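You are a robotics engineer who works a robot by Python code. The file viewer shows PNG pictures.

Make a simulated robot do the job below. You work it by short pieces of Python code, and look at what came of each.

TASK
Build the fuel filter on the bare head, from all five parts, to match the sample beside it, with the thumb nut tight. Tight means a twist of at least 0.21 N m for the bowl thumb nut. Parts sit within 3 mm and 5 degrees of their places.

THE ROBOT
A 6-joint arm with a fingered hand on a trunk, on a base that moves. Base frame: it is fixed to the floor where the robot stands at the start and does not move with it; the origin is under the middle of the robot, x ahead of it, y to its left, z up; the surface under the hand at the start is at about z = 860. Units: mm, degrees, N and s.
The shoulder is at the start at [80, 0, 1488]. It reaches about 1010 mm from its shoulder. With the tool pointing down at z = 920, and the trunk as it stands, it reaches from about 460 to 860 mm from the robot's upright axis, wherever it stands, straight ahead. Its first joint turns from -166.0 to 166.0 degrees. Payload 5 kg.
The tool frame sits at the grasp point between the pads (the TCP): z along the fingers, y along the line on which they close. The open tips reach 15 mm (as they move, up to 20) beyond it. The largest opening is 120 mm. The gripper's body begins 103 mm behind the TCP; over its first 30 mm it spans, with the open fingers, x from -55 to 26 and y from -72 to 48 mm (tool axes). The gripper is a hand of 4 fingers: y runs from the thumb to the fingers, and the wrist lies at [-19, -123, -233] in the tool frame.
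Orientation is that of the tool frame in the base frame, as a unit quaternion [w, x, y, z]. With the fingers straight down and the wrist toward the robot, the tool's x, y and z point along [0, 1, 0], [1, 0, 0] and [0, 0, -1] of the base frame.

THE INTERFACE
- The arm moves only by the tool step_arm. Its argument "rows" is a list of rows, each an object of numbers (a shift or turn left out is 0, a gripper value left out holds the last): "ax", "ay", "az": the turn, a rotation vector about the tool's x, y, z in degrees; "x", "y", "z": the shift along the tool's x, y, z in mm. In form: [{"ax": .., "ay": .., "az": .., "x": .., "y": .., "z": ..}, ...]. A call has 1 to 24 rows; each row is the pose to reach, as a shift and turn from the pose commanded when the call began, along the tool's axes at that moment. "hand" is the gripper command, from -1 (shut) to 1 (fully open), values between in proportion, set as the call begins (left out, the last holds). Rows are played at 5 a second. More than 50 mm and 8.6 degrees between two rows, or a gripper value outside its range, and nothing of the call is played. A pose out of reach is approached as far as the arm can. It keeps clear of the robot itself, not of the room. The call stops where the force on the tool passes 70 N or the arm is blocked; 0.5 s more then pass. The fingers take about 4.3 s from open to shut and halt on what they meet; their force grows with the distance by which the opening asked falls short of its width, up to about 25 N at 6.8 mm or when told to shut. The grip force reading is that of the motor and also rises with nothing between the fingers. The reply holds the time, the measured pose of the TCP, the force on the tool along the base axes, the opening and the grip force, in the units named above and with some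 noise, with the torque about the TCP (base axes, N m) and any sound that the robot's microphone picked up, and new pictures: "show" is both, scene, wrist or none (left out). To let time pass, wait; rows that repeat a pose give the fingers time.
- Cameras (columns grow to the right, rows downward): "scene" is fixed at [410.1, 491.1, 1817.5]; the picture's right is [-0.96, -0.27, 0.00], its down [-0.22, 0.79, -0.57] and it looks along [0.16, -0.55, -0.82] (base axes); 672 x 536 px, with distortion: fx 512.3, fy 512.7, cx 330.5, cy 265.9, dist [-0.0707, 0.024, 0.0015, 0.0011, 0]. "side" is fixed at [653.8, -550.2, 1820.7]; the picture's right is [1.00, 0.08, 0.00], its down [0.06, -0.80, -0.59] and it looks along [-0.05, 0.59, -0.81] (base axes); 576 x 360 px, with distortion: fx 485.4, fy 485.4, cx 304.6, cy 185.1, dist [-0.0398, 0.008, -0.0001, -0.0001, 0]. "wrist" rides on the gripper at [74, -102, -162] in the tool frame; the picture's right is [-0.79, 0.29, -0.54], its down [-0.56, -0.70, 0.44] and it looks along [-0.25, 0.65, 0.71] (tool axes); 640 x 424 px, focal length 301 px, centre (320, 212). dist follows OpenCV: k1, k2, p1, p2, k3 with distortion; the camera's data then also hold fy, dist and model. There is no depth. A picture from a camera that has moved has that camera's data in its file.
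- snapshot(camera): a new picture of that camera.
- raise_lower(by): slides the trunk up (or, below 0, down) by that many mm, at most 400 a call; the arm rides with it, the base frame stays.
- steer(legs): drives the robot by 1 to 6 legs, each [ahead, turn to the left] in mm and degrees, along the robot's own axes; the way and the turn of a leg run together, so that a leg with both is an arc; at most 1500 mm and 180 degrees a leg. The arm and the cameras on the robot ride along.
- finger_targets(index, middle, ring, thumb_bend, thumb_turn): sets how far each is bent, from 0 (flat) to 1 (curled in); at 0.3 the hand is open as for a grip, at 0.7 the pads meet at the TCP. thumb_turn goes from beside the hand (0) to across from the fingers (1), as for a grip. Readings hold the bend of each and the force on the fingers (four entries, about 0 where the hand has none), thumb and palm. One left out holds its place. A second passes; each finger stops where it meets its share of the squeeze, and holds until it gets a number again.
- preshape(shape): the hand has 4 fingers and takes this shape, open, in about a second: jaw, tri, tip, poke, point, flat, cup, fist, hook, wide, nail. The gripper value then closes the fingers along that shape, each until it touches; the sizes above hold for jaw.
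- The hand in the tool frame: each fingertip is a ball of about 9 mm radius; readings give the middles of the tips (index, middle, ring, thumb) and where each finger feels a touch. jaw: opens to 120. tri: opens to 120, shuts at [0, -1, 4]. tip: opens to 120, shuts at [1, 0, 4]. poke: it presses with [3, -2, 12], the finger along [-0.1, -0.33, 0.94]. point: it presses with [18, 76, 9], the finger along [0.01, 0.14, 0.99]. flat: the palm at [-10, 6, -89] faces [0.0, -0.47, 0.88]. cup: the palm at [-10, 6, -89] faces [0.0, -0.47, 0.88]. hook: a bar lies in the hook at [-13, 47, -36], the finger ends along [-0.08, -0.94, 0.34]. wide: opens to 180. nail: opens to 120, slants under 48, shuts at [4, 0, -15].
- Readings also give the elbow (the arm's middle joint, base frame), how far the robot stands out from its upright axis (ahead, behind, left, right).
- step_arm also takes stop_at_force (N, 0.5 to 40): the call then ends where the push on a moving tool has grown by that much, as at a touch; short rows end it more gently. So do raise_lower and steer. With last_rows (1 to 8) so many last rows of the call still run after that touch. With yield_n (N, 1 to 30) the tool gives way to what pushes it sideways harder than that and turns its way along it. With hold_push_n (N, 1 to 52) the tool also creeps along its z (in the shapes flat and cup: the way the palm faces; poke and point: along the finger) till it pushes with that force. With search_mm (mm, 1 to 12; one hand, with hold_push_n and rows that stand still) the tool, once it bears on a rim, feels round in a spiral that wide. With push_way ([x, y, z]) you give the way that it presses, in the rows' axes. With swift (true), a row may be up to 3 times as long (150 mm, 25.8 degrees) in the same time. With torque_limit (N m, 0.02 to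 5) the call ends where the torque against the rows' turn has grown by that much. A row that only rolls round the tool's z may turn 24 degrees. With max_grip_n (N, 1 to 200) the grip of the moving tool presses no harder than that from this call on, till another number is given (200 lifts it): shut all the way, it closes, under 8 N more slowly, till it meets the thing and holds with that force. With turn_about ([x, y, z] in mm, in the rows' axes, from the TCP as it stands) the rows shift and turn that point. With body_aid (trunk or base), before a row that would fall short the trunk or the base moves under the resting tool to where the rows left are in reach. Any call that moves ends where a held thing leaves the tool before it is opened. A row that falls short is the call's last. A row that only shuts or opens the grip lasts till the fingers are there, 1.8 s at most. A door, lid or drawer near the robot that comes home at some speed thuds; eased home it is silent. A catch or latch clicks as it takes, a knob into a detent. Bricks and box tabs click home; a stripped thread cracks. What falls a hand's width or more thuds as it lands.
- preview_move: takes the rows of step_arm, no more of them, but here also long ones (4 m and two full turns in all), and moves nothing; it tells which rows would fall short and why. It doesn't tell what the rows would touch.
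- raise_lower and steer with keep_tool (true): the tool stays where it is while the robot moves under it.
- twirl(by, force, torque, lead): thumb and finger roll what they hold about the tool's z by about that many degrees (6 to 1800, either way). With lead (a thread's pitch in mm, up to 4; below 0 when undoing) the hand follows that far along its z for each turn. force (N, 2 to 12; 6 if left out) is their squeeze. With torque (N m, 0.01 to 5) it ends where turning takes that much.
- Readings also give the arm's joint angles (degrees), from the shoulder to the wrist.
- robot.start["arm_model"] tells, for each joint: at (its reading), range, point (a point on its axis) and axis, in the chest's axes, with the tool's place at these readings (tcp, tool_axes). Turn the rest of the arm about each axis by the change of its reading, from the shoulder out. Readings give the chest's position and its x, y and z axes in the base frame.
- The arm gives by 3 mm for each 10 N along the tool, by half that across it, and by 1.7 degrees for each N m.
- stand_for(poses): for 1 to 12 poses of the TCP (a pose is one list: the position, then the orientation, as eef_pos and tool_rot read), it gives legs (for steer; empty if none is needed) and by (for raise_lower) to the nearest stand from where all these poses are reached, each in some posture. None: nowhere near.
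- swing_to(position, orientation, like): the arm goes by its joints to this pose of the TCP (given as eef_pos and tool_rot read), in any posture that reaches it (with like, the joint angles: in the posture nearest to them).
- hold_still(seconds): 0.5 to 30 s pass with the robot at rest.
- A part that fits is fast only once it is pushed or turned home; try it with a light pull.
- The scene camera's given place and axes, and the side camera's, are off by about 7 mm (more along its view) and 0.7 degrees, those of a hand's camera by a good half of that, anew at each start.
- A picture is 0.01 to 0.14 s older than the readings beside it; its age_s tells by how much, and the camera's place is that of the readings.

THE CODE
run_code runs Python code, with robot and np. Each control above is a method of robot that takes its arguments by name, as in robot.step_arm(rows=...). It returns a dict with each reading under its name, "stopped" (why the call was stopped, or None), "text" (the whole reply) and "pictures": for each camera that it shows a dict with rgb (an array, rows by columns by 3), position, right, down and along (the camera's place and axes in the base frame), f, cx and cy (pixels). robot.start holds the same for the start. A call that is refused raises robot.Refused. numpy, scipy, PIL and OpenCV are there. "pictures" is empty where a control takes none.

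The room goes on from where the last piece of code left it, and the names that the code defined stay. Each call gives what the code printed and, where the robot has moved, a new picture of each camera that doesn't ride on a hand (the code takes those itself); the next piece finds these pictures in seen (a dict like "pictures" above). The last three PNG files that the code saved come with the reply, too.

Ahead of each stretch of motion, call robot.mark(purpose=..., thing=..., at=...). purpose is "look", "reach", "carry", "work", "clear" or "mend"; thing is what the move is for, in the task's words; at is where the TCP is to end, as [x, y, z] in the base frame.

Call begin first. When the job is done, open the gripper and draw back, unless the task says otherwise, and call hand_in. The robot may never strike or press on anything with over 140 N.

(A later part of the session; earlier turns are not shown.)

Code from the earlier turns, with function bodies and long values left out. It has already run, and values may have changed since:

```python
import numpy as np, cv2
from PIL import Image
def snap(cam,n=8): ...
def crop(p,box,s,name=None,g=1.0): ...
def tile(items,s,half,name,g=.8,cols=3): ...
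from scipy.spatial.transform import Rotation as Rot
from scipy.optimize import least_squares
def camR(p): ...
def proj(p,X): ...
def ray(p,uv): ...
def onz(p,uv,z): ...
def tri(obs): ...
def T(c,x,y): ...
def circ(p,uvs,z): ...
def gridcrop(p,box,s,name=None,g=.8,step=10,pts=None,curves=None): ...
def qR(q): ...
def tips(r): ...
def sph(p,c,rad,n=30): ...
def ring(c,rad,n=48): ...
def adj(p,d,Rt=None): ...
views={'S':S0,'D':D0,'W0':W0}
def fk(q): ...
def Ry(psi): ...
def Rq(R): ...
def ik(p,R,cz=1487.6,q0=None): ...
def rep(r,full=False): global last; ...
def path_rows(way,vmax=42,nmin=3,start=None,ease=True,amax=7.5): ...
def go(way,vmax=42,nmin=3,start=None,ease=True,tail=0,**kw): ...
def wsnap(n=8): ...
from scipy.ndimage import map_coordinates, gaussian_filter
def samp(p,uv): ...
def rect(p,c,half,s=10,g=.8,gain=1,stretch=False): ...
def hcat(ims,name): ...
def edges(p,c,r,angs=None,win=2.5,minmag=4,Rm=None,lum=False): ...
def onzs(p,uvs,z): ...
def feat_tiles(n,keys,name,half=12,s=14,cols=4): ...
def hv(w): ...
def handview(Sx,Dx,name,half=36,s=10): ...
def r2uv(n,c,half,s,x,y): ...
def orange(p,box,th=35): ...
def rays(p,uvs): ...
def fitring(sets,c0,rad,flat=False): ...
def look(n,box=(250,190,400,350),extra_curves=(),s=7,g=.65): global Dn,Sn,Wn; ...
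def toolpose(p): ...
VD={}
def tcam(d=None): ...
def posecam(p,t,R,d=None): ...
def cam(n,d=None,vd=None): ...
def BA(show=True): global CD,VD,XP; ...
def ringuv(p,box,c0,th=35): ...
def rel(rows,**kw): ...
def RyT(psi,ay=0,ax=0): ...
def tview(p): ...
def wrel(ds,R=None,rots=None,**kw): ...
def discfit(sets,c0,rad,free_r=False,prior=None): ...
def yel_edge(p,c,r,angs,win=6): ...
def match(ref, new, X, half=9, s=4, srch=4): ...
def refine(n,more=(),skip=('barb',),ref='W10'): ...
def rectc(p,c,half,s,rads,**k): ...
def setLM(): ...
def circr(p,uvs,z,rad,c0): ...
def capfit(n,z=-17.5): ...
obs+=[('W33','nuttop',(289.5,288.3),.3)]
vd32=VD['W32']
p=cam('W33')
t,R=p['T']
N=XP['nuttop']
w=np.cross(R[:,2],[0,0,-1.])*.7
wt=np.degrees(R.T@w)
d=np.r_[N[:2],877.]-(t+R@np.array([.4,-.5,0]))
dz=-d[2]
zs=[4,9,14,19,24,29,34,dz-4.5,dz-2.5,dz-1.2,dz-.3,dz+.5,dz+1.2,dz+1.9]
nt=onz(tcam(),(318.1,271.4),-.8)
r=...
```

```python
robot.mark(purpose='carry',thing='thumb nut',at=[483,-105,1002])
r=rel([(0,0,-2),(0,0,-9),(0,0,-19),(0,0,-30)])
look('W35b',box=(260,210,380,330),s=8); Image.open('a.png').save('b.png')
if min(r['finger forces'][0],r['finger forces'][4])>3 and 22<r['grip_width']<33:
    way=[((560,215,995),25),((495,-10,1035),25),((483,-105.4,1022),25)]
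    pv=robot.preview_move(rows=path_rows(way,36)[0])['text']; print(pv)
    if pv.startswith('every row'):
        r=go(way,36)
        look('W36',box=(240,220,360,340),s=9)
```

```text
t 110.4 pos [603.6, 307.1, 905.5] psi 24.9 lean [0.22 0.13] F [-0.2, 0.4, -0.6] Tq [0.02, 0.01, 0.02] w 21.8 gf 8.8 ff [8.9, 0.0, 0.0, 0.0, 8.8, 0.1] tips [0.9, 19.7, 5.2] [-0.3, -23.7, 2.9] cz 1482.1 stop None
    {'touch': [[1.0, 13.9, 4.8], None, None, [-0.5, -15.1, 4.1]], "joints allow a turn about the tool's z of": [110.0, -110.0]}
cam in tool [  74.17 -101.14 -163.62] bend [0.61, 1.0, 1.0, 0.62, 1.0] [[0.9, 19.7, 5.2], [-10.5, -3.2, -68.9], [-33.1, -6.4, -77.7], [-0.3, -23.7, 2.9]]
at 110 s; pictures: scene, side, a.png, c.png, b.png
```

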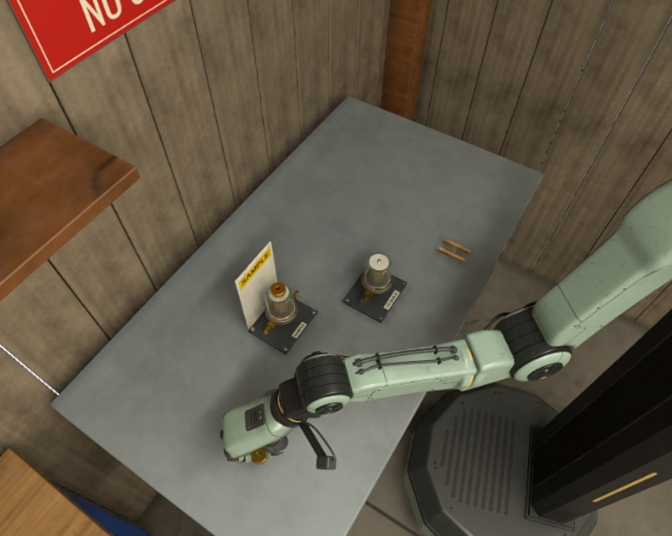

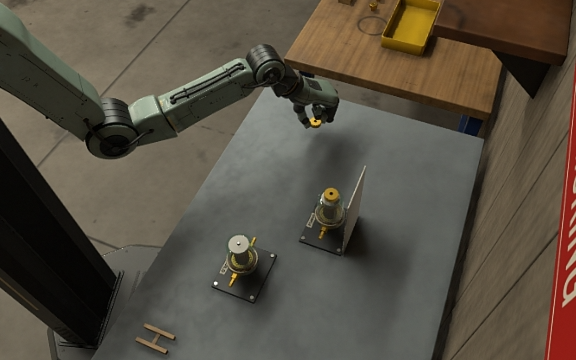

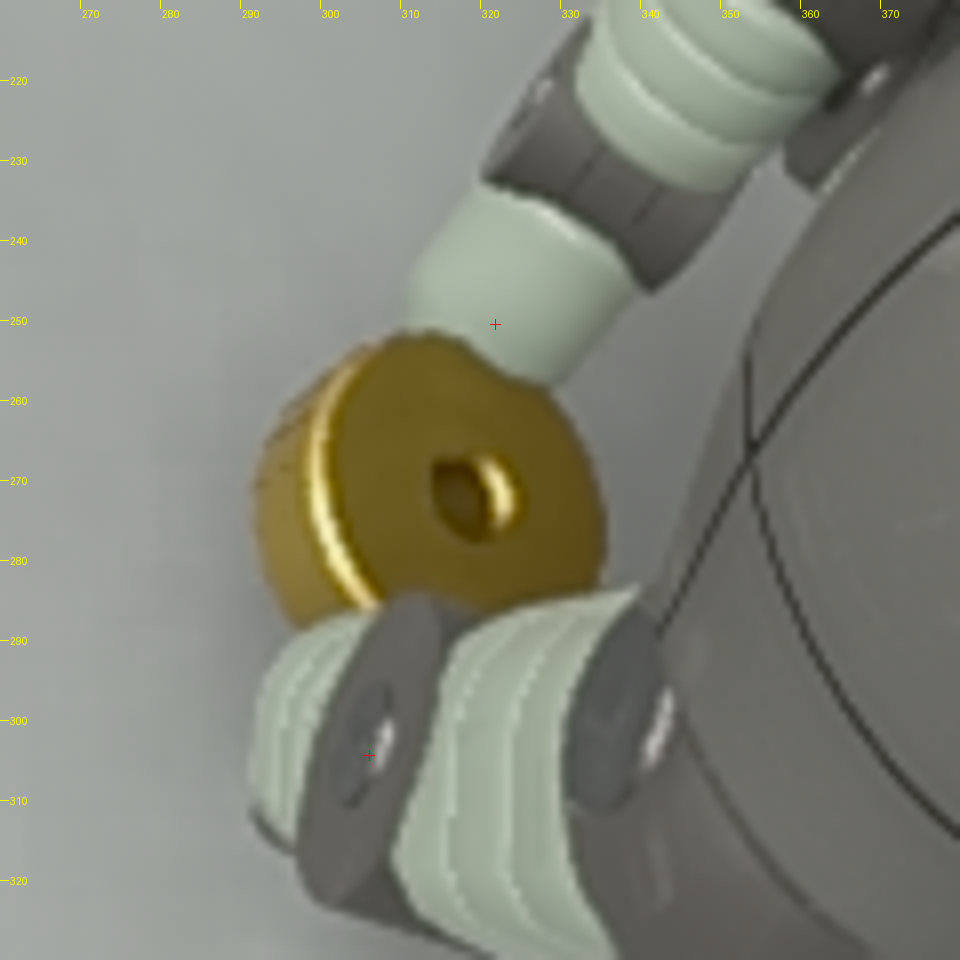

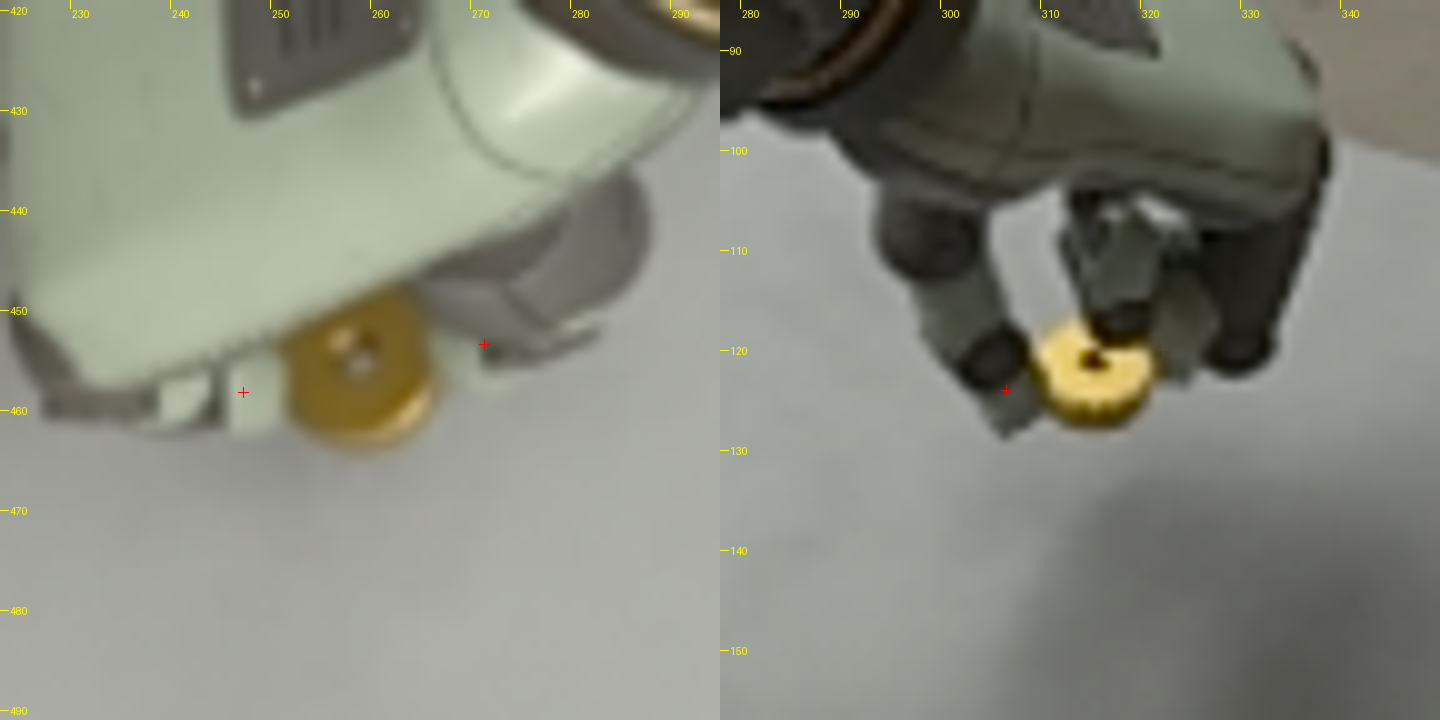

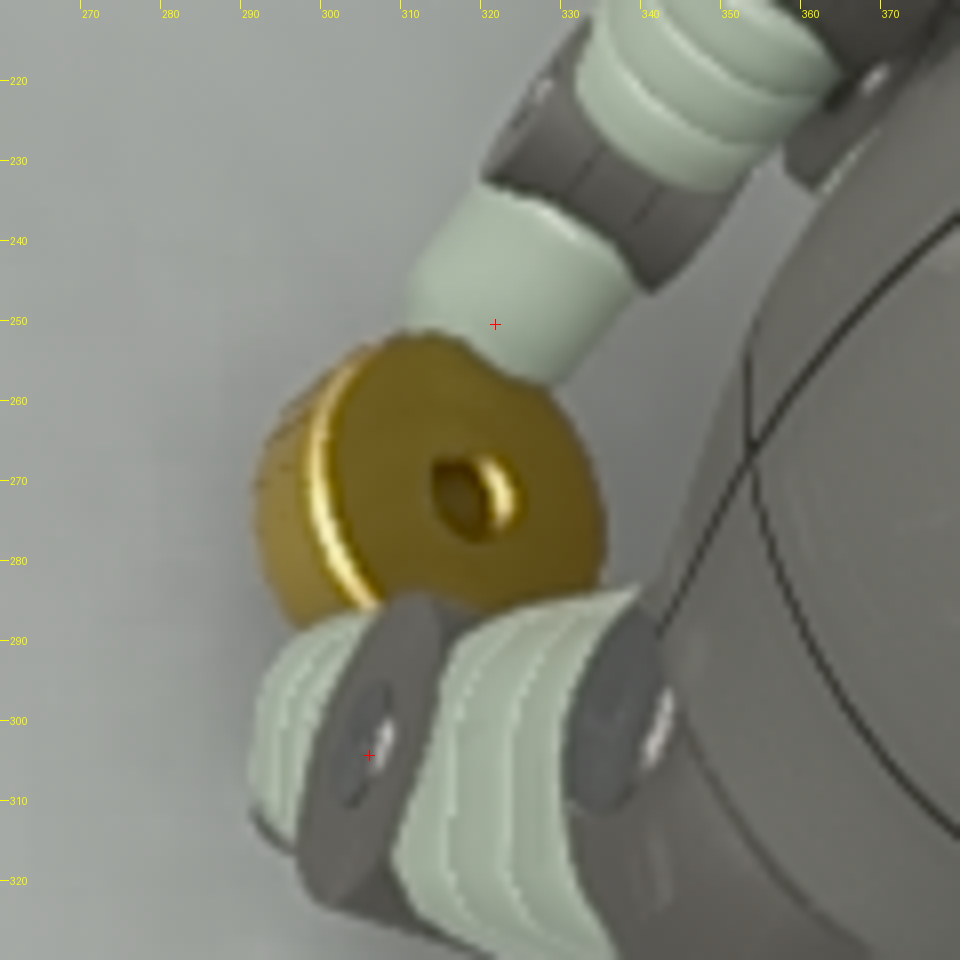

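```python
def sil(p,c,angs,r0=14,r1=32):
    out=[]; s=np.arange(r0,r1,.05)
    for a in np.radians(angs):
        uv=np.array(c)+s[:,None]*np.array([np.cos(a),np.sin(a)]); A=samp(p,uv); y=A[:,0]-A[:,2]
        k=np.nonzero(y>32)[0]
        if len(k)==0 or k.max()>len(s)-45 or k.max()<45: continue
        k=k.max(); b=A[k-40:k+40,2]; g=np.gradient(gaussian_filter(b,4)); out.append(uv[k-40+g.argmax()])
    return np.array(out)
from scipy.spatial import ConvexHull
def nutpts(x,r,Tk):
    Rn=Rot.from_rotvec([x[3],x[4],0],degrees=True).as_matrix()
    P=np.vstack([ring([0,0,z],rr,120) for rr,z in [(r-1,0),(r-.3,.3),(r,1),(r,Tk-1),(r-.3,Tk-.3),(r-1,Tk)]])
    return x[:3]+P@Rn.T,Rn
def sres(q,x,r,Tk,e):
    H=ConvexHull(proj(q,nutpts(x,r,Tk)[0])).equations; return (e@H[:,:2].T+H[:,2]).max(1)
def ridge(p,c,angs):
    out=[]; s=np.arange(10,26,.05)
    for a in np.radians(angs):
        uv=np.array(c)+s[:,None]*np.array([np.cos(a),np.sin(a)]); A=samp(p,uv); out.append(uv[(A[:,0]+A[:,1]).argmax()])
    return np.array(out)
def rres(q,x,rr,e):
    Rn=Rot.from_rotvec([x[3],x[4],0],degrees=True).as_matrix()
    H=ConvexHull(proj(q,x[:3]+ring([0,0,.3],rr,120)@Rn.T)).equations; return (e@H[:,:2].T+H[:,2]).max(1)
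q=tcam(); angs=np.r_[np.arange(155,268,4),np.arange(325,378,4)]
e34=sil(views['W34'],(313,272),angs); r34=ridge(views['W34'],(318,271),np.arange(135,200,5))
s=least_squares(lambda a:np.r_[sres(q,np.array([a[0],a[1],-.8,0,0]),a[2],a[3],e34),rres(q,np.array([a[0],a[1],-.8,0,0]),a[4],r34),(proj(q,[a[0],a[1],-.8])[0]-(318.1,271.4))],[1,-1.5,14.7,10,14.4]); print(s.x,s.fun.std()); NR,NT,NH=s.x[2:]
def nutfit(n,c=(314,272),zs=1.0,z0=-.5):
    e=sil(views[n],c,angs); rg=ridge(views[n],(c[0]+5,c[1]),np.arange(135,200,5))
    s=least_squares(lambda x:np.r_[sres(q,x,NR,NT,e),rres(q,x,NH,rg),(x[2]-z0)*zs],[0,-1.5,-.5,0,0],loss='soft_l1',f_scale=.3)
    print(n,s.x,s.fun.std(),np.sqrt(np.diag(np.linalg.inv(s.jac.T@s.jac)))*.3); return s.x,e
for n in ('W34','W35','W35b'): x,e=nutfit(n)
hcat([gridcrop(views['W34'],(280,240,345,305),11,None,.65,curves=[e34,r34]),gridcrop(views['W35b'],(280,240,345,305),11,None,.65,curves=[e],pts=proj(q,x[:3]))],'a.png')
```

```text
[ 1.65 -1.86 14.86 10.83 14.32] 0.34702747121520566
W34 [ 1.63 -1.55 -0.5   0.78 -1.19] 0.33868220053530257 [0.12 0.21 0.28 0.7  0.68]
W35 [ 0.53 -1.27 -0.44 -0.96  0.37] 0.3087580145845905 [0.12 0.21 0.28 0.67 0.6 ]
W35b [ 0.69 -1.33 -0.37  1.25 -0.23] 0.32819229952993473 [0.13 0.23 0.31 0.63 0.6 ]
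at 110 s; pictures: a.png
```

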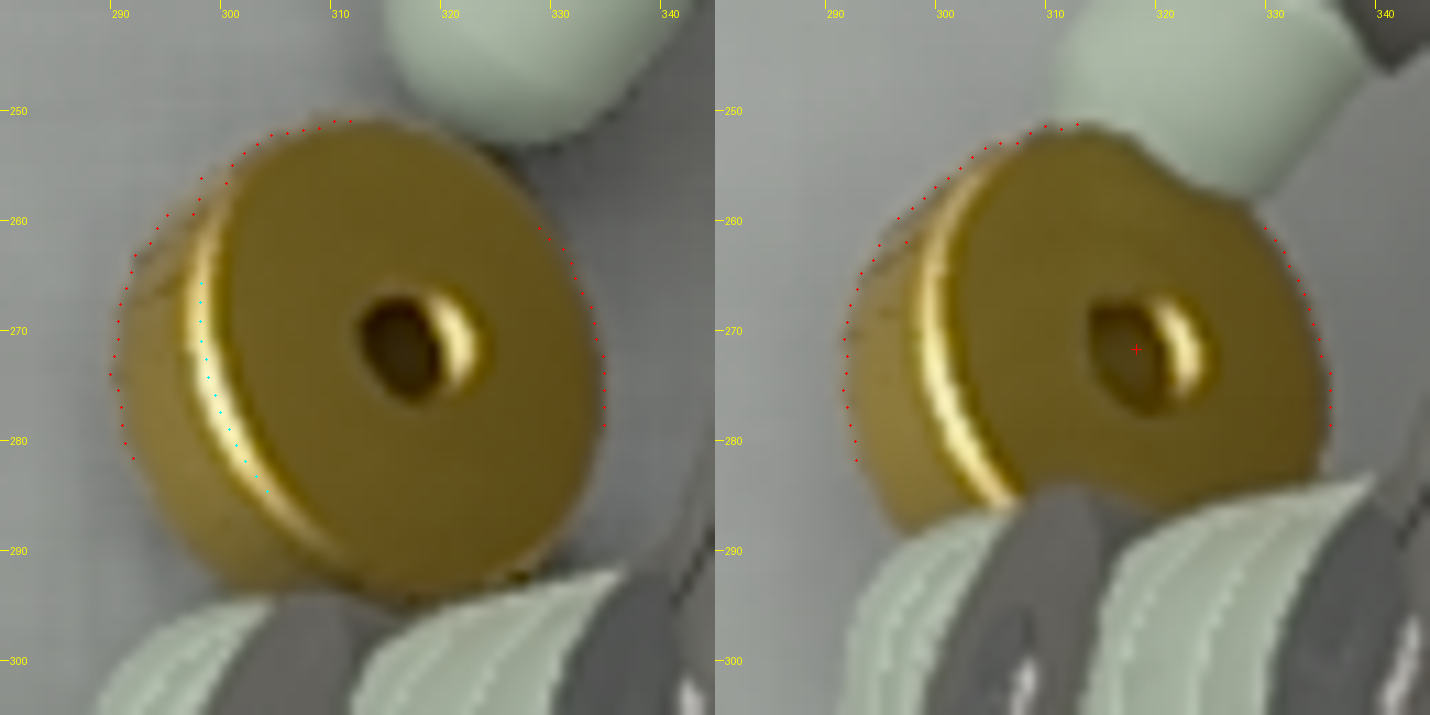

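```python
nt=np.array([.4,-1.2,-.4]); tg=np.array([483,-105.4,1028])-Ry(25)@nt
way=[((560,215,995),25),((495,-10,1038),25),(tg,25)]
pv=robot.preview_move(rows=path_rows(way,36)[0])['text']; print(pv)
if pv.startswith('every row'):
    r=go(way,36)
    look('W36',box=(240,220,360,340),s=9)
    p=refine('W36'); t,R=p['T']; x,e=nutfit('W36')
    p32=cam('W32'); c=np.array([483,-105.2,981.4]); c32=circ(p32,edges(p32,c,20.3,lum=True),c[2]); print('cap W32',c32,'stud',onz(p32,(294.6,285.5),987))
    print('cap now',circr(p,edges(p,c,20.3,angs=np.arange(60,190,5),lum=True),c[2],c32[2],c),'nut',t+R@x[:3],t+R@nt)
    hcat([rectc(p,[483,-105.4,987],26,14,[2.8]),rectc(p32,[483,-105.4,987],26,14,[2.8])],'b.png')
```

```text
every row is in reach
fingertips at the last pose, as now bent (base frame): [[503.0, -96.0, 1023.0], [487.0, -117.0, 1097.0], [493.0, -138.0, 1105.0], [464.0, -115.0, 1025.0]]
t 113.9 pos [484.9, -104.3, 1028.9] psi 24.9 lean [0.12 0.19] F [0.1, 0.1, -0.6] Tq [0.0, -0.01, 0.0] w 21.7 gf 8.6 ff [8.8, 0.1, 0.0, 0.0, 8.8, 0.1] tips [0.9, 19.7, 5.2] [-0.3, -23.7, 2.9] cz 1482.1 stop None
    {'touch': [[1.4, 14.3, 4.8], None, None, [0.3, -14.4, 3.9]], "joints allow a turn about the tool's z of": [100.0, -20.0]}
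cam in tool [  73.83 -100.95 -162.18] bend [0.61, 1.0, 1.0, 0.62, 1.0] [[0.9, 19.7, 5.2], [-11.5, -2.3, -69.6], [-33.0, -4.4, -78.0], [-0.3, -23.7, 2.9]]
b++ 0.82 [-0.26 -0.4 ]; b-+ 0.88 [-0.38 -0.22]; lab 0.94 [-0.28 -0.88]; slab 0.96 [-0.3 -0.7]; sb-+ 0.91 [-0.11 -0.32]; snut 0.95 [-0.48 -1.21]; 
corr [ 0.11 -0.64 -0.19  0.01  0.07 -0.07] res [ 0.02 -0.15  0.07 -0.31  0.03  0.32  0.02  0.14 -0.22 -0.25  0.12  0.46]
W36 [ 0.67 -1.4  -0.41  0.74  0.39] 1.3805237207805998 [0.13 0.23 0.3  0.75 0.67]
cap W32 [ 482.81 -104.79   20.37] stud [ 482.77 -105.19  987.  ]
cap now [ 483.25 -104.42] nut [ 483.82 -104.77 1029.18] [ 484.11 -104.93 1029.17]
at 114 s; pictures: scene, side, a.png, c.png, b.png
```

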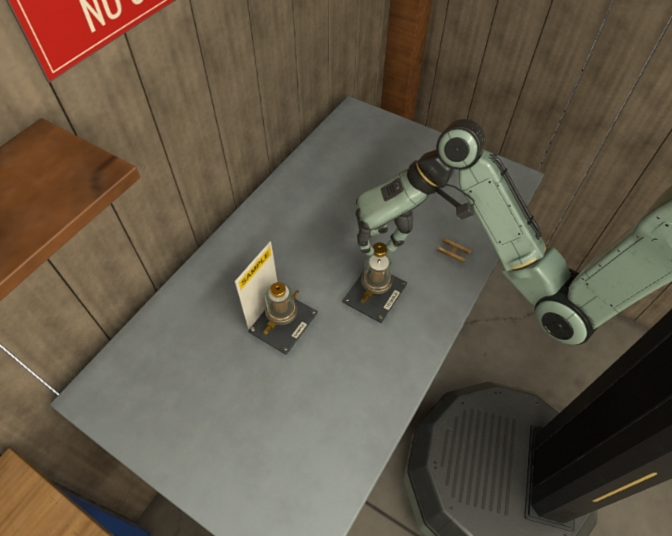

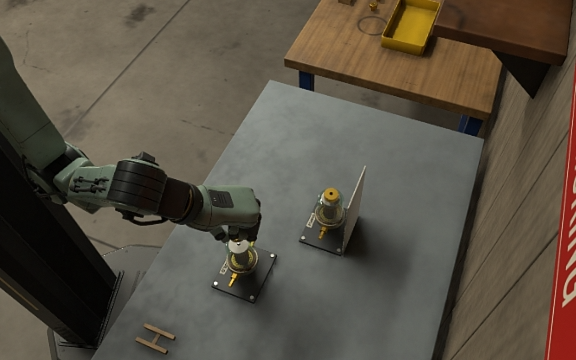

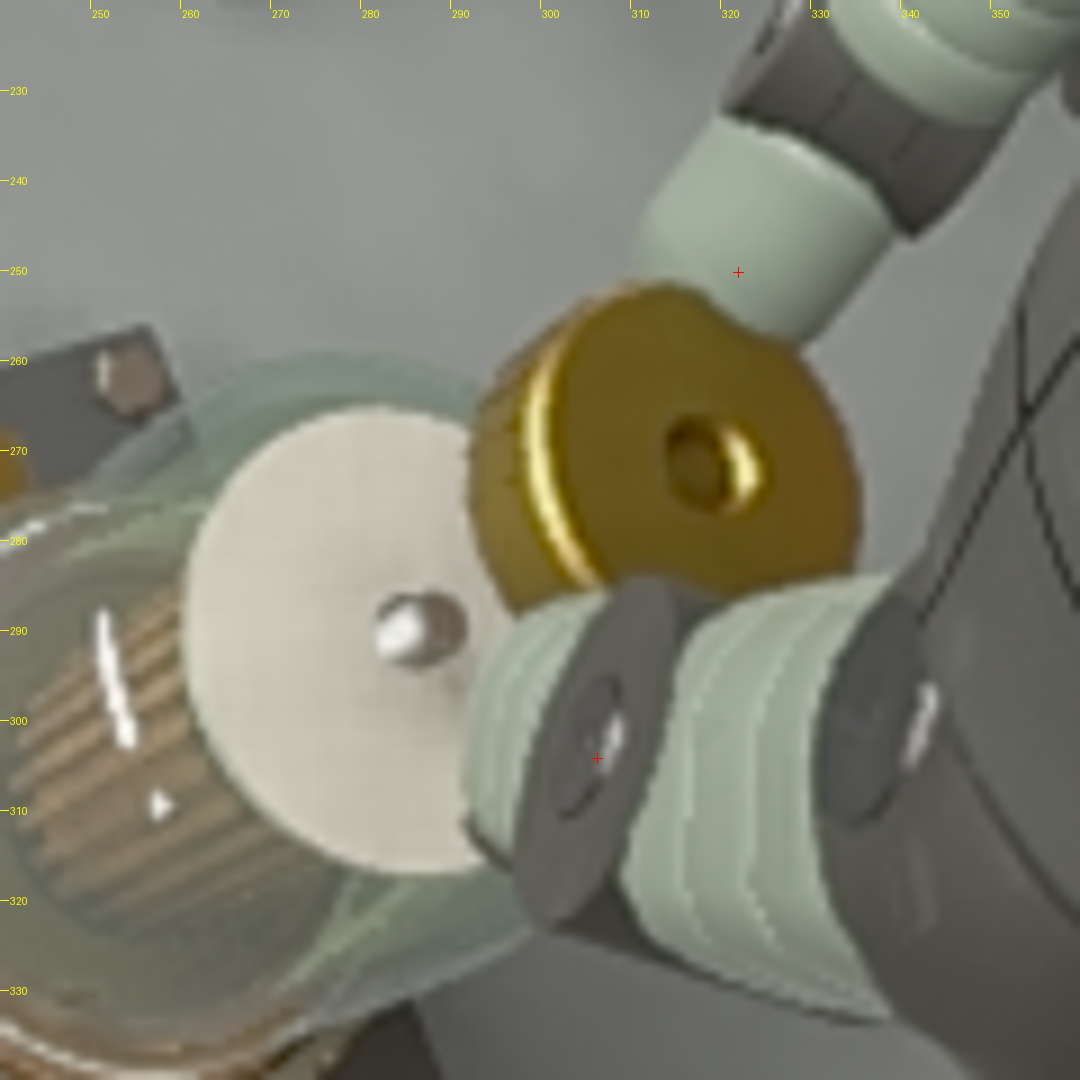

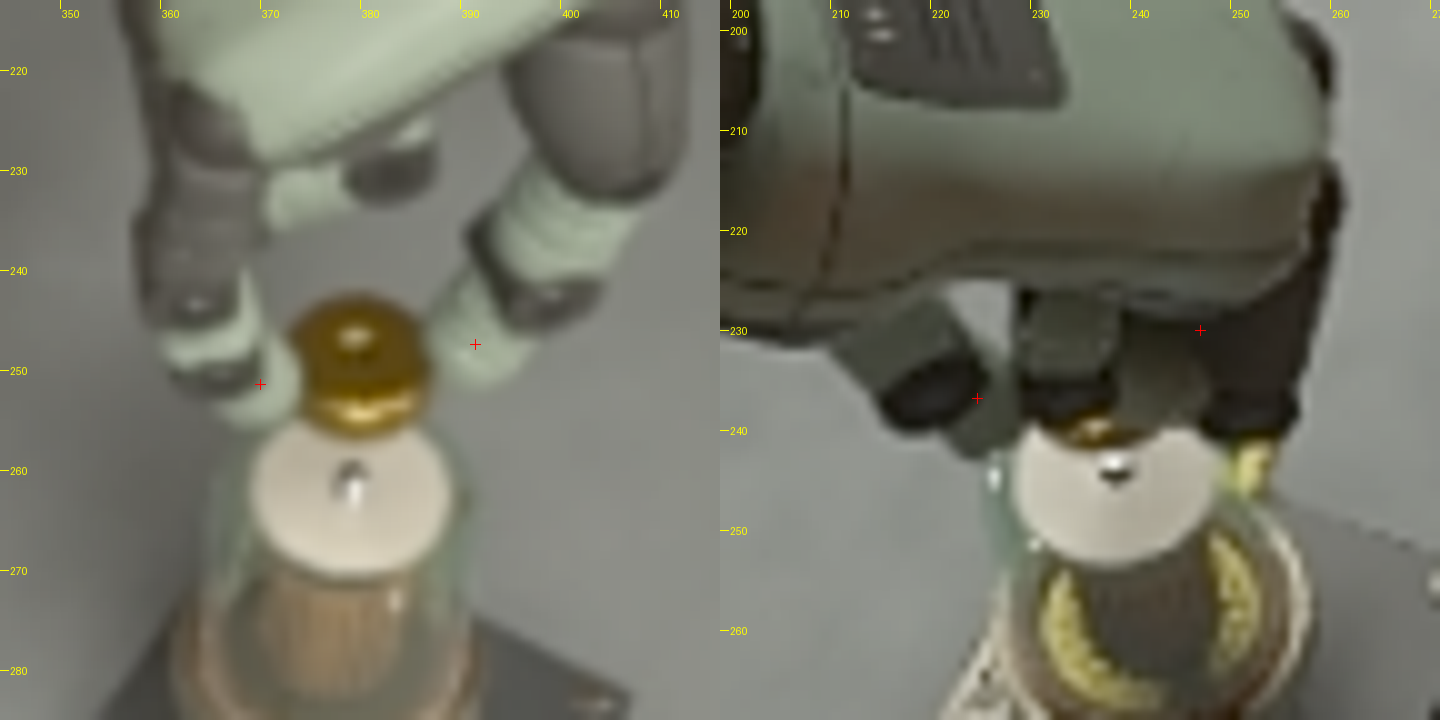

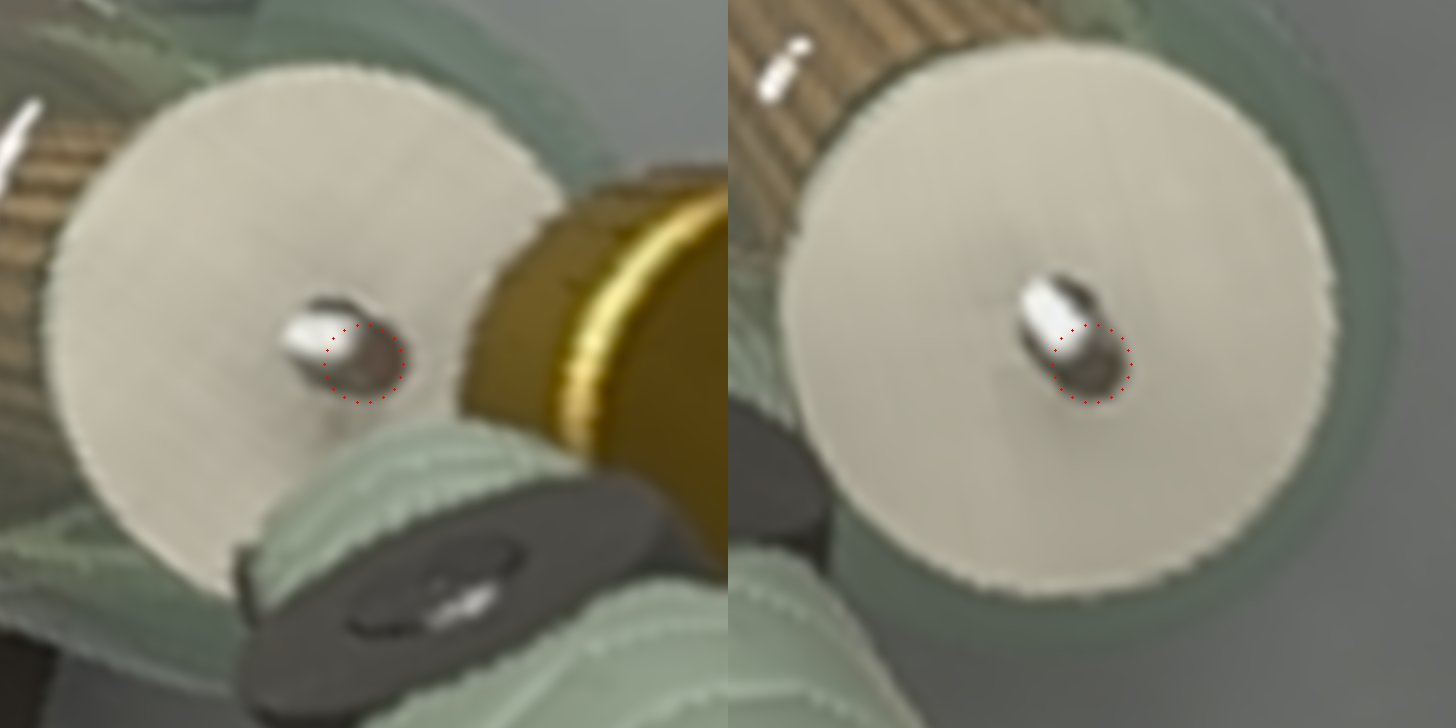

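```python
zs=[3,8,13,18,22,24.2,25.4,26.3,27.1,27.9,28.7,29.5,30.3,31.1]
r=wrel([(-.7,-.2,-z) for z in zs],R,stop_at_force=2.5)
look('W37',box=(250,220,370,340),s=9)
p=refine('W37'); t,R=p['T']; x,e=nutfit('W37'); print('nut',t+R@x[:3],t)
print('cap now',circr(p,edges(p,c,20.3,angs=np.arange(80,190,5),lum=True),c[2],c32[2],c))
```

```text
t 116.4 pos [483.7, -105.2, 1001.4] psi 24.8 lean [0.22 0.13] F [0.4, 1.0, 2.0] Tq [0.0, -0.02, -0.02] w 21.8 gf 9.2 ff [9.2, 0.0, 0.0, 0.0, 9.3, 0.0] tips [0.9, 19.7, 5.2] [0.4, -23.2, 4.0] cz 1482.1 stop stopped in row 10: the force on the tool changed by as much as was asked; the commanded pose now lies on the row's line, as far along as the tool got
    {'touch': [[2.1, 13.9, 5.5], None, None, [0.8, -15.7, 4.4]], "joints allow a turn about the tool's z of": [110.0, -30.0], 'stopped in row 10': "the force on the tool changed by as much as was asked; the commanded pose now lies on the row's line, as far along as the tool got"}
cam in tool [  73.91 -101.31 -162.72] bend [0.62, 1.0, 1.0, 0.62, 1.0] [[0.9, 19.7, 5.2], [-11.5, -2.3, -69.6], [-33.0, -4.4, -78.0], [0.4, -23.2, 4.0]]
b-+ 0.89 [-0.48  0.49]; b-- 0.81 [-0.35  0.54]; lab 0.96 [-0.34 -0.49]; slab 0.97 [-0.31 -0.31]; sb-+ 0.88 [-0.04  0.12]; snut 0.95 [-0.48 -0.14]; 
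corr [ 0.34 -0.14 -0.02  0.02  0.01 -0.02] res [ 0.08 -0.35  0.01 -0.31 -0.03  0.67  0.03  0.31 -0.25 -0.13  0.18  0.04]
W37 [ 1.19 -1.75 -0.36 -1.01  0.78] 0.7768191732381651 [0.13 0.24 0.32 0.78 0.69]
nut [ 482.2  -104.83 1002.02] [ 484.29 -105.17 1001.67]
cap now [ 482.53 -104.51]
at 116 s; pictures: scene, side, a.png, c.png
```

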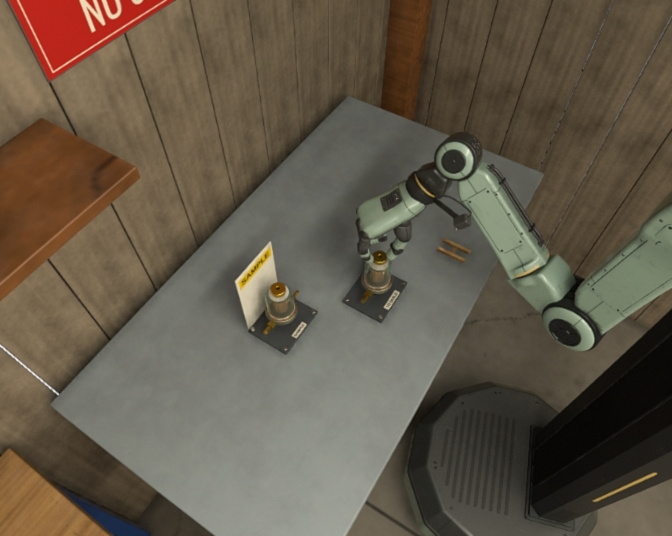

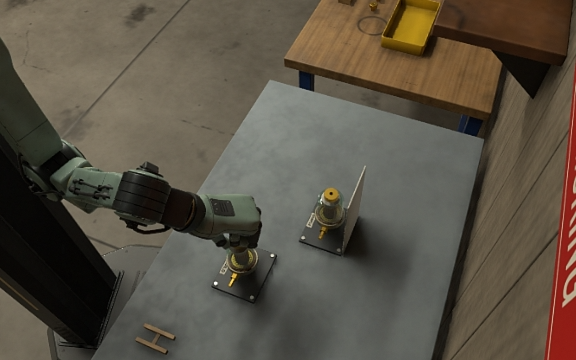

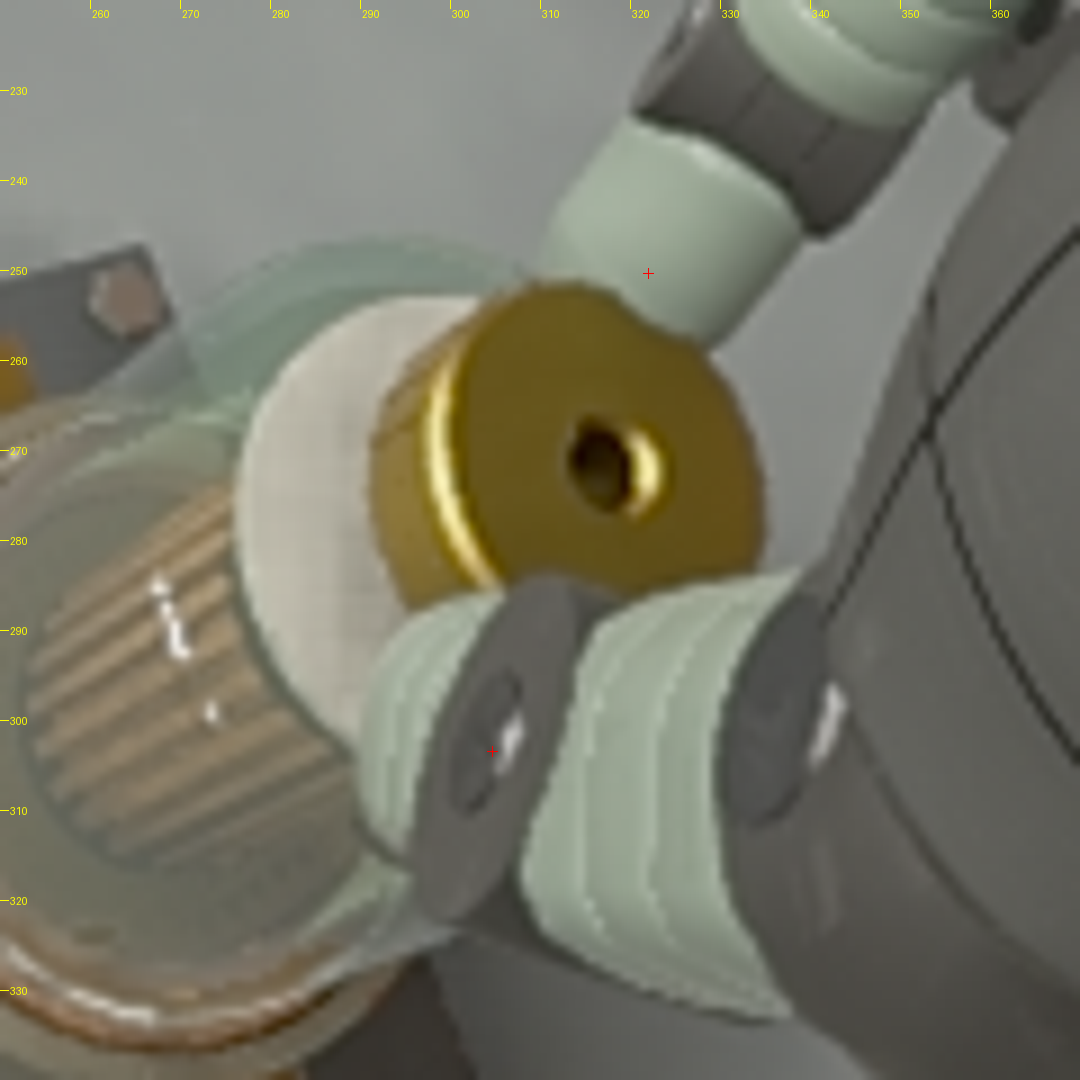

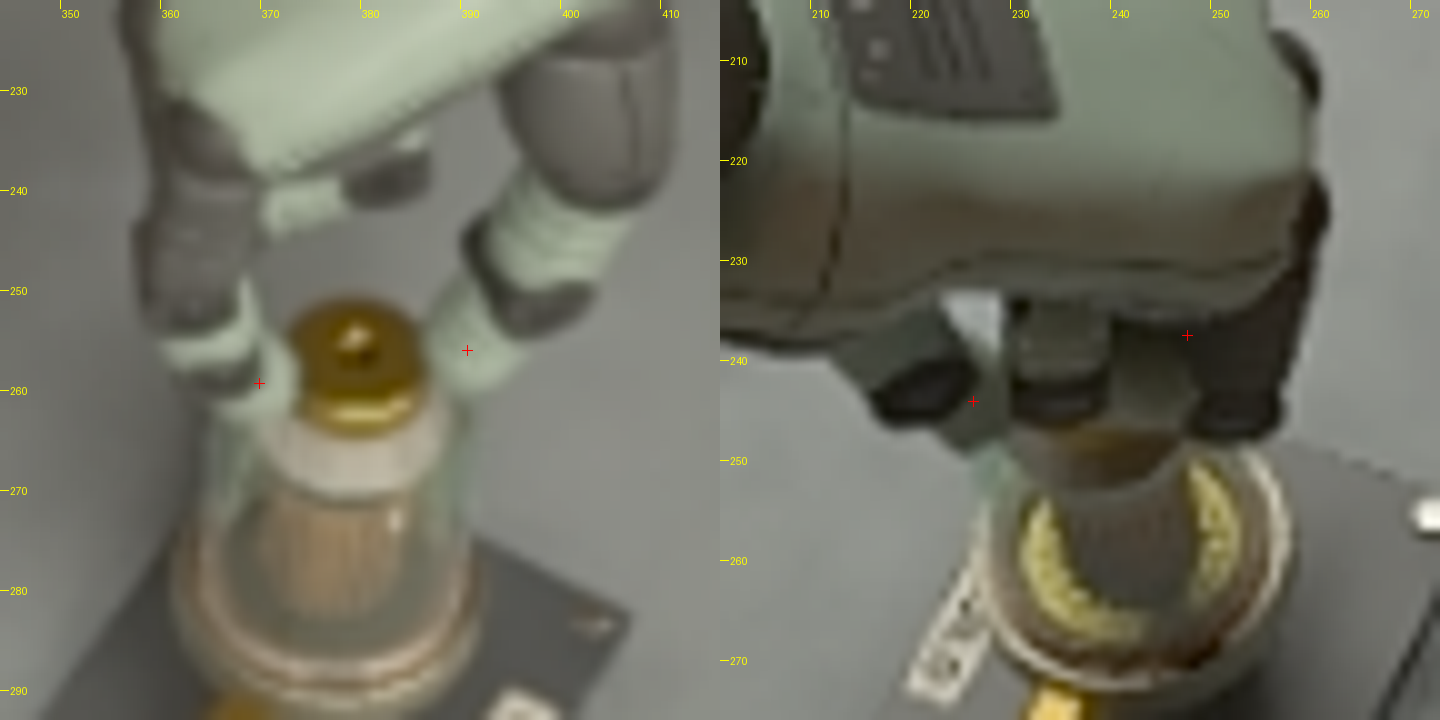

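```python
robot.mark(purpose='work',thing='thumb nut',at=[484,-105,998])
r=rel([(0,0,0,0,0,a) for a in (5,13,22,31,40,49,57,62)],hold_push_n=3,turn_about=[.9,-1.4,0],torque_limit=0.15)
print(r['text'])
look('W38',box=(250,220,370,340),s=9)
p=refine('W38'); t,R=p['T']; x,e=nutfit('W38'); print('nut',t+R@x[:3],t)
```

```text
t 118.4 pos [483.5, -106.4, 1001.5] psi -37.3 lean [-0.05  0.1 ] F [-0.5, 1.8, 1.7] Tq [0.01, -0.04, 0.05] w 21.8 gf 8.9 ff [8.7, 0.0, 0.0, 0.0, 10.3, 0.1] tips [2.8, 18.3, 4.1] [0.0, -22.9, 2.4] cz 1482.1 stop None
    {'touch': [[1.6, 12.8, 4.7], None, None, [0.0, -15.4, 2.4]], "joints allow a turn about the tool's z of": [50.0, -90.0]}
time_s: 118.4
eef_pos: [483.5, -106.4, 1001.5]
tool_rot: [-0.001, 0.896, 0.444, 0.0]
force: [-0.5, 1.8, 1.7]
torque: [0.01, -0.04, 0.05]
grip_width: 21.8
gripper_force: 8.9
shape: tip
bend: [0.62, 1.0, 1.0, 0.61, 1.0]
finger forces: [8.7, 0.0, 0.0, 0.0, 10.3, 0.1]
fingertips: [[2.8, 18.3, 4.1], [-11.5, -2.3, -69.6], [-33.0, -4.4, -78.0], [0.0, -22.9, 2.4]]
touch: [[1.6, 12.8, 4.7], -, -, [0.0, -15.4, 2.4]]
joint angles: [9.3, -6.0, 0.0, 130.7, -16.3, -91.0, 22.7]
elbow: [75.6, 1.2, 1072.8]
joints allow a turn about the tool's z of: [50.0, -90.0]
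trunk travel left (down, up): [-761.0, 79.0]
robot x, y, heading: [0.4, 1.7, -0.2]
stands out: [535.0, 296.0, 338.0, 338.0]
chest position: [-0.1, 0.1, 1482.1]
chest axes: [[1.0, 0.0, -0.0001], [0.0, 1.0, -0.0003], [0.0001, 0.0003, 1.0]]
cam in tool [  72.36 -101.89 -161.85] bend [0.62, 1.0, 1.0, 0.61, 1.0] [[2.8, 18.3, 4.1], [-11.5, -2.3, -69.6], [-33.0, -4.4, -78.0], [0.0, -22.9, 2.4]]
b++ 0.88 [0.16 0.01]; b-- 0.87 [ 0.14 -0.14]; sb-- 0.89 [0.14 0.16]; lab 0.95 [0.73 0.34]; slab 0.97 [0.73 0.57]; snut 0.93 [1.18 0.64]; 
corr [ 0.    0.49  0.19 -0.04 -0.06  0.01] res [ 0.23  0.17  0.15  0.2   0.33  0.11 -0.35 -0.27 -0.13 -0.27 -0.19  0.03]
W38 [ 1.03 -1.93 -0.39  0.03 -0.46] 0.7499010039694655 [0.13 0.22 0.31 0.65 0.72]
nut [ 482.34 -104.46 1002.07] [ 483.26 -106.45 1001.68]
at 118 s; pictures: scene, side, a.png, c.png
```

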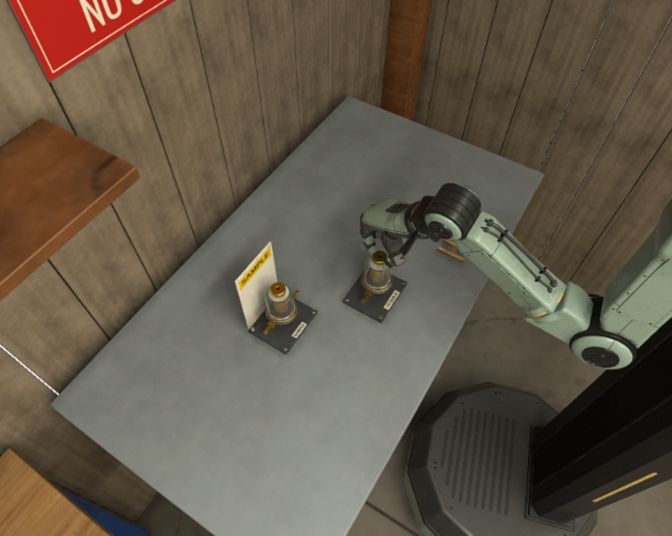

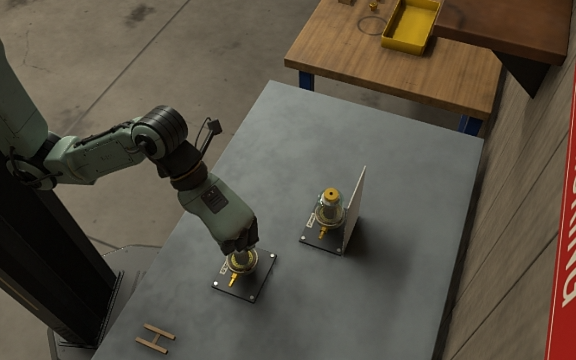

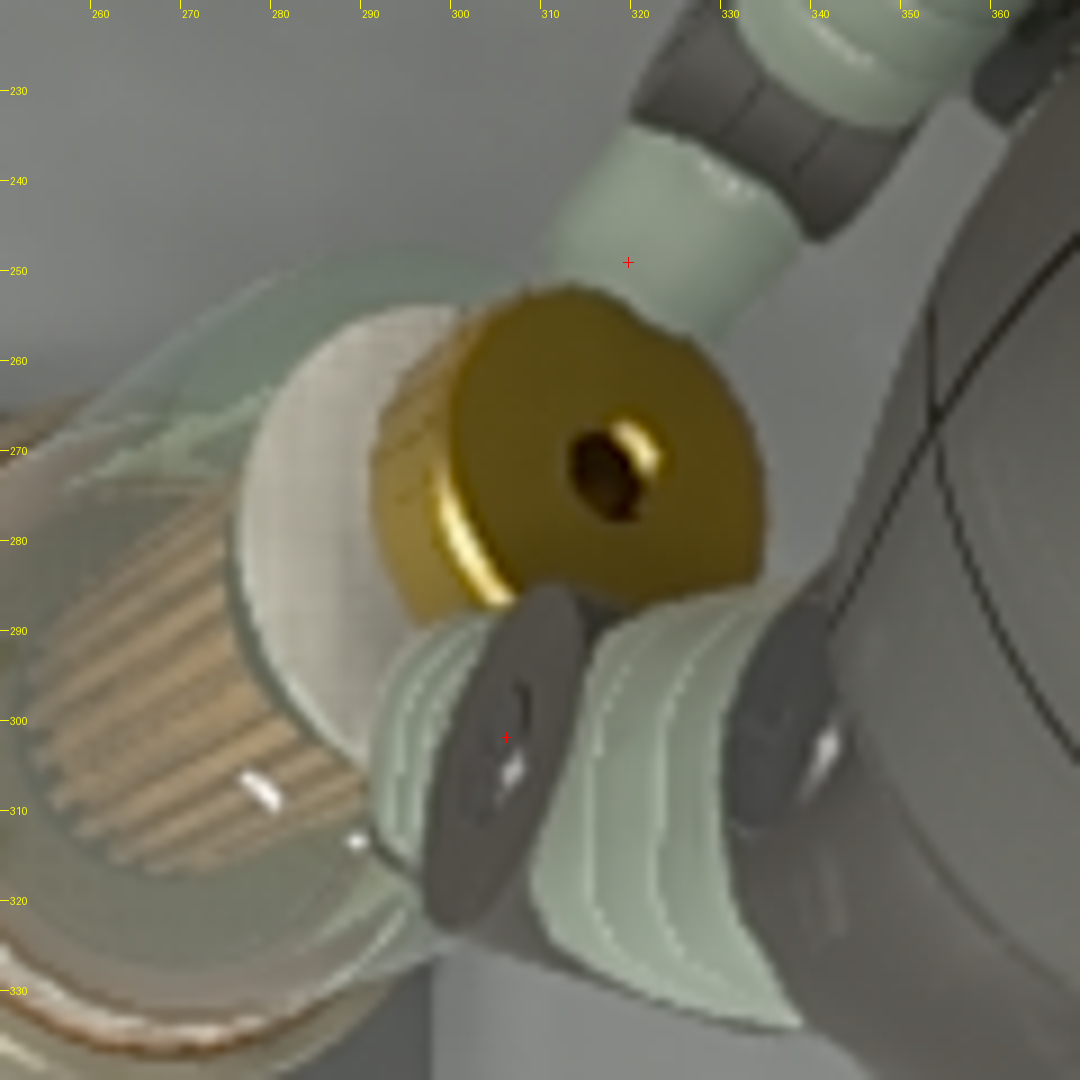

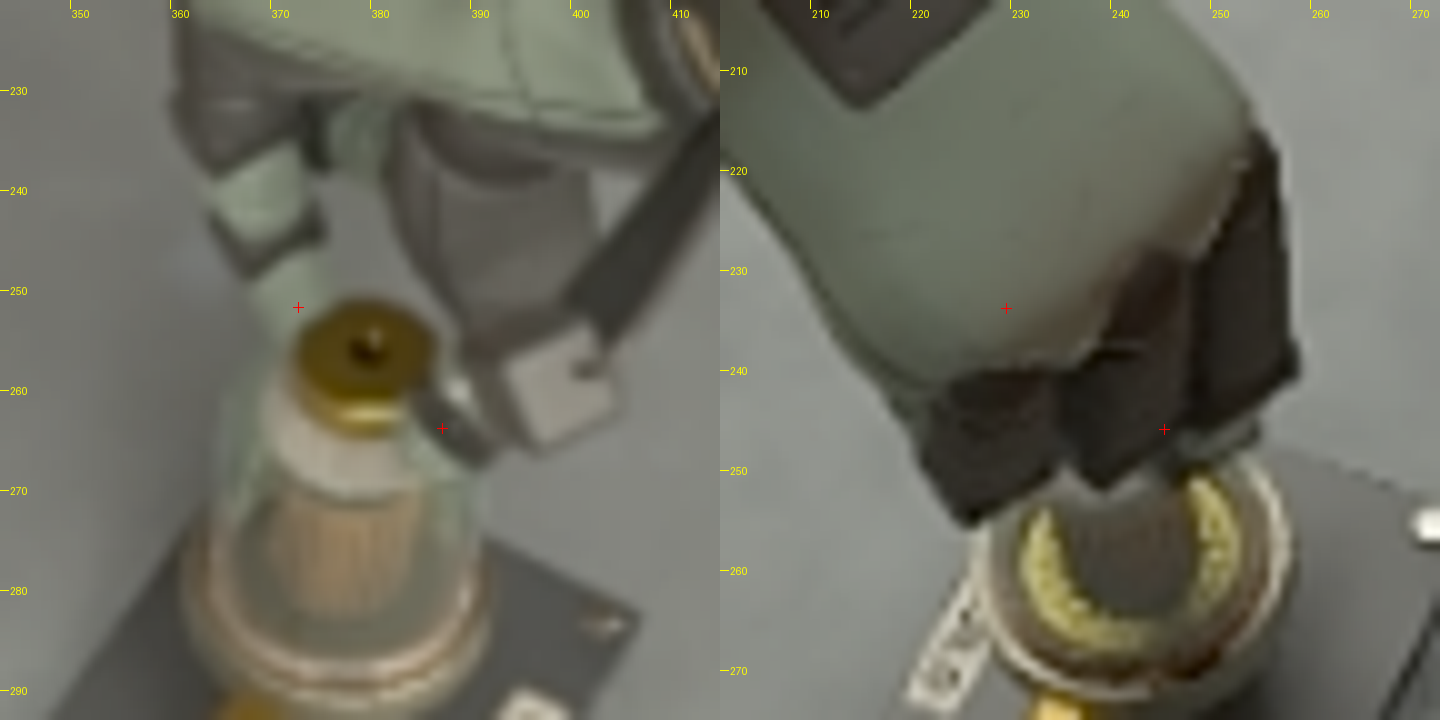

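```python
r=rep(robot.twirl(by=360,force=6,torque=0.27,lead=1.0),True)
look('W39',box=(250,220,370,340),s=9)
p=refine('W39'); t,R=p['T']; x,e=nutfit('W39'); print('nut',t+R@x[:3],t)
```

```text
time_s: 136.9
eef_pos: [483.1, -107.1, 1000.1]
tool_rot: [-0.002, 0.895, 0.447, -0.002]
force: [0.5, -0.9, -0.1]
torque: [0.03, 0.02, 0.0]
grip_width: 22.3
gripper_force: 0.0
shape: tip
bend: [0.6, 0.96, 0.98, 0.64, 1.0]
finger forces: [0.0, 0.0, 0.0, 0.1, 0.1, 0.0]
fingertips: [[9.6, 23.4, 5.5], [-10.7, -3.6, -61.6], [-33.1, -6.5, -69.1], [-7.9, -25.6, 4.3]]
joint angles: [9.5, -6.0, 0.0, 130.5, -16.1, -90.8, 22.4]
elbow: [75.6, 1.2, 1072.8]
trunk travel left (down, up): [-761.0, 79.0]
robot x, y, heading: [0.4, 1.7, -0.2]
stands out: [539.0, 296.0, 338.0, 338.0]
chest position: [-0.2, -0.3, 1482.1]
chest axes: [[1.0, 0.0, 0.0], [0.0, 1.0, 0.0], [0.0, 0.0, 1.0]]
fingers rolled: 361.0
strokes: 9
cam in tool [  72.92 -101.41 -161.59] bend [0.6, 0.96, 0.98, 0.64, 1.0] [[9.6, 23.4, 5.5], [-10.7, -3.6, -61.6], [-33.1, -6.5, -69.1], [-7.9, -25.6, 4.3]]
b++ 0.88 [-0.11  0.08]; b-+ 0.8 [-0.42 -0.1 ]; b-- 0.85 [-0.07 -0.23]; sb-- 0.88 [-0.13  0.45]; lab 0.96 [0.59 0.46]; slab 0.97 [0.3  0.77]; snut 0.93 [0.33 0.63]; 
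corr [-0.11  0.1   0.29 -0.   -0.09 -0.  ] res [ 0.12  0.13  0.5   0.22  0.07  0.32  0.19 -0.12 -0.56 -0.36 -0.14 -0.37 -0.14  0.1 ]
W39 [ 1.85 -2.21 -0.44  0.99 -2.04] 0.534165703858359 [0.13 0.22 0.29 0.73 0.84]
nut [ 482.4  -104.67 1000.73] [ 483.05 -107.48 1000.28]
at 137 s; pictures: scene, side, a.png, c.png
```

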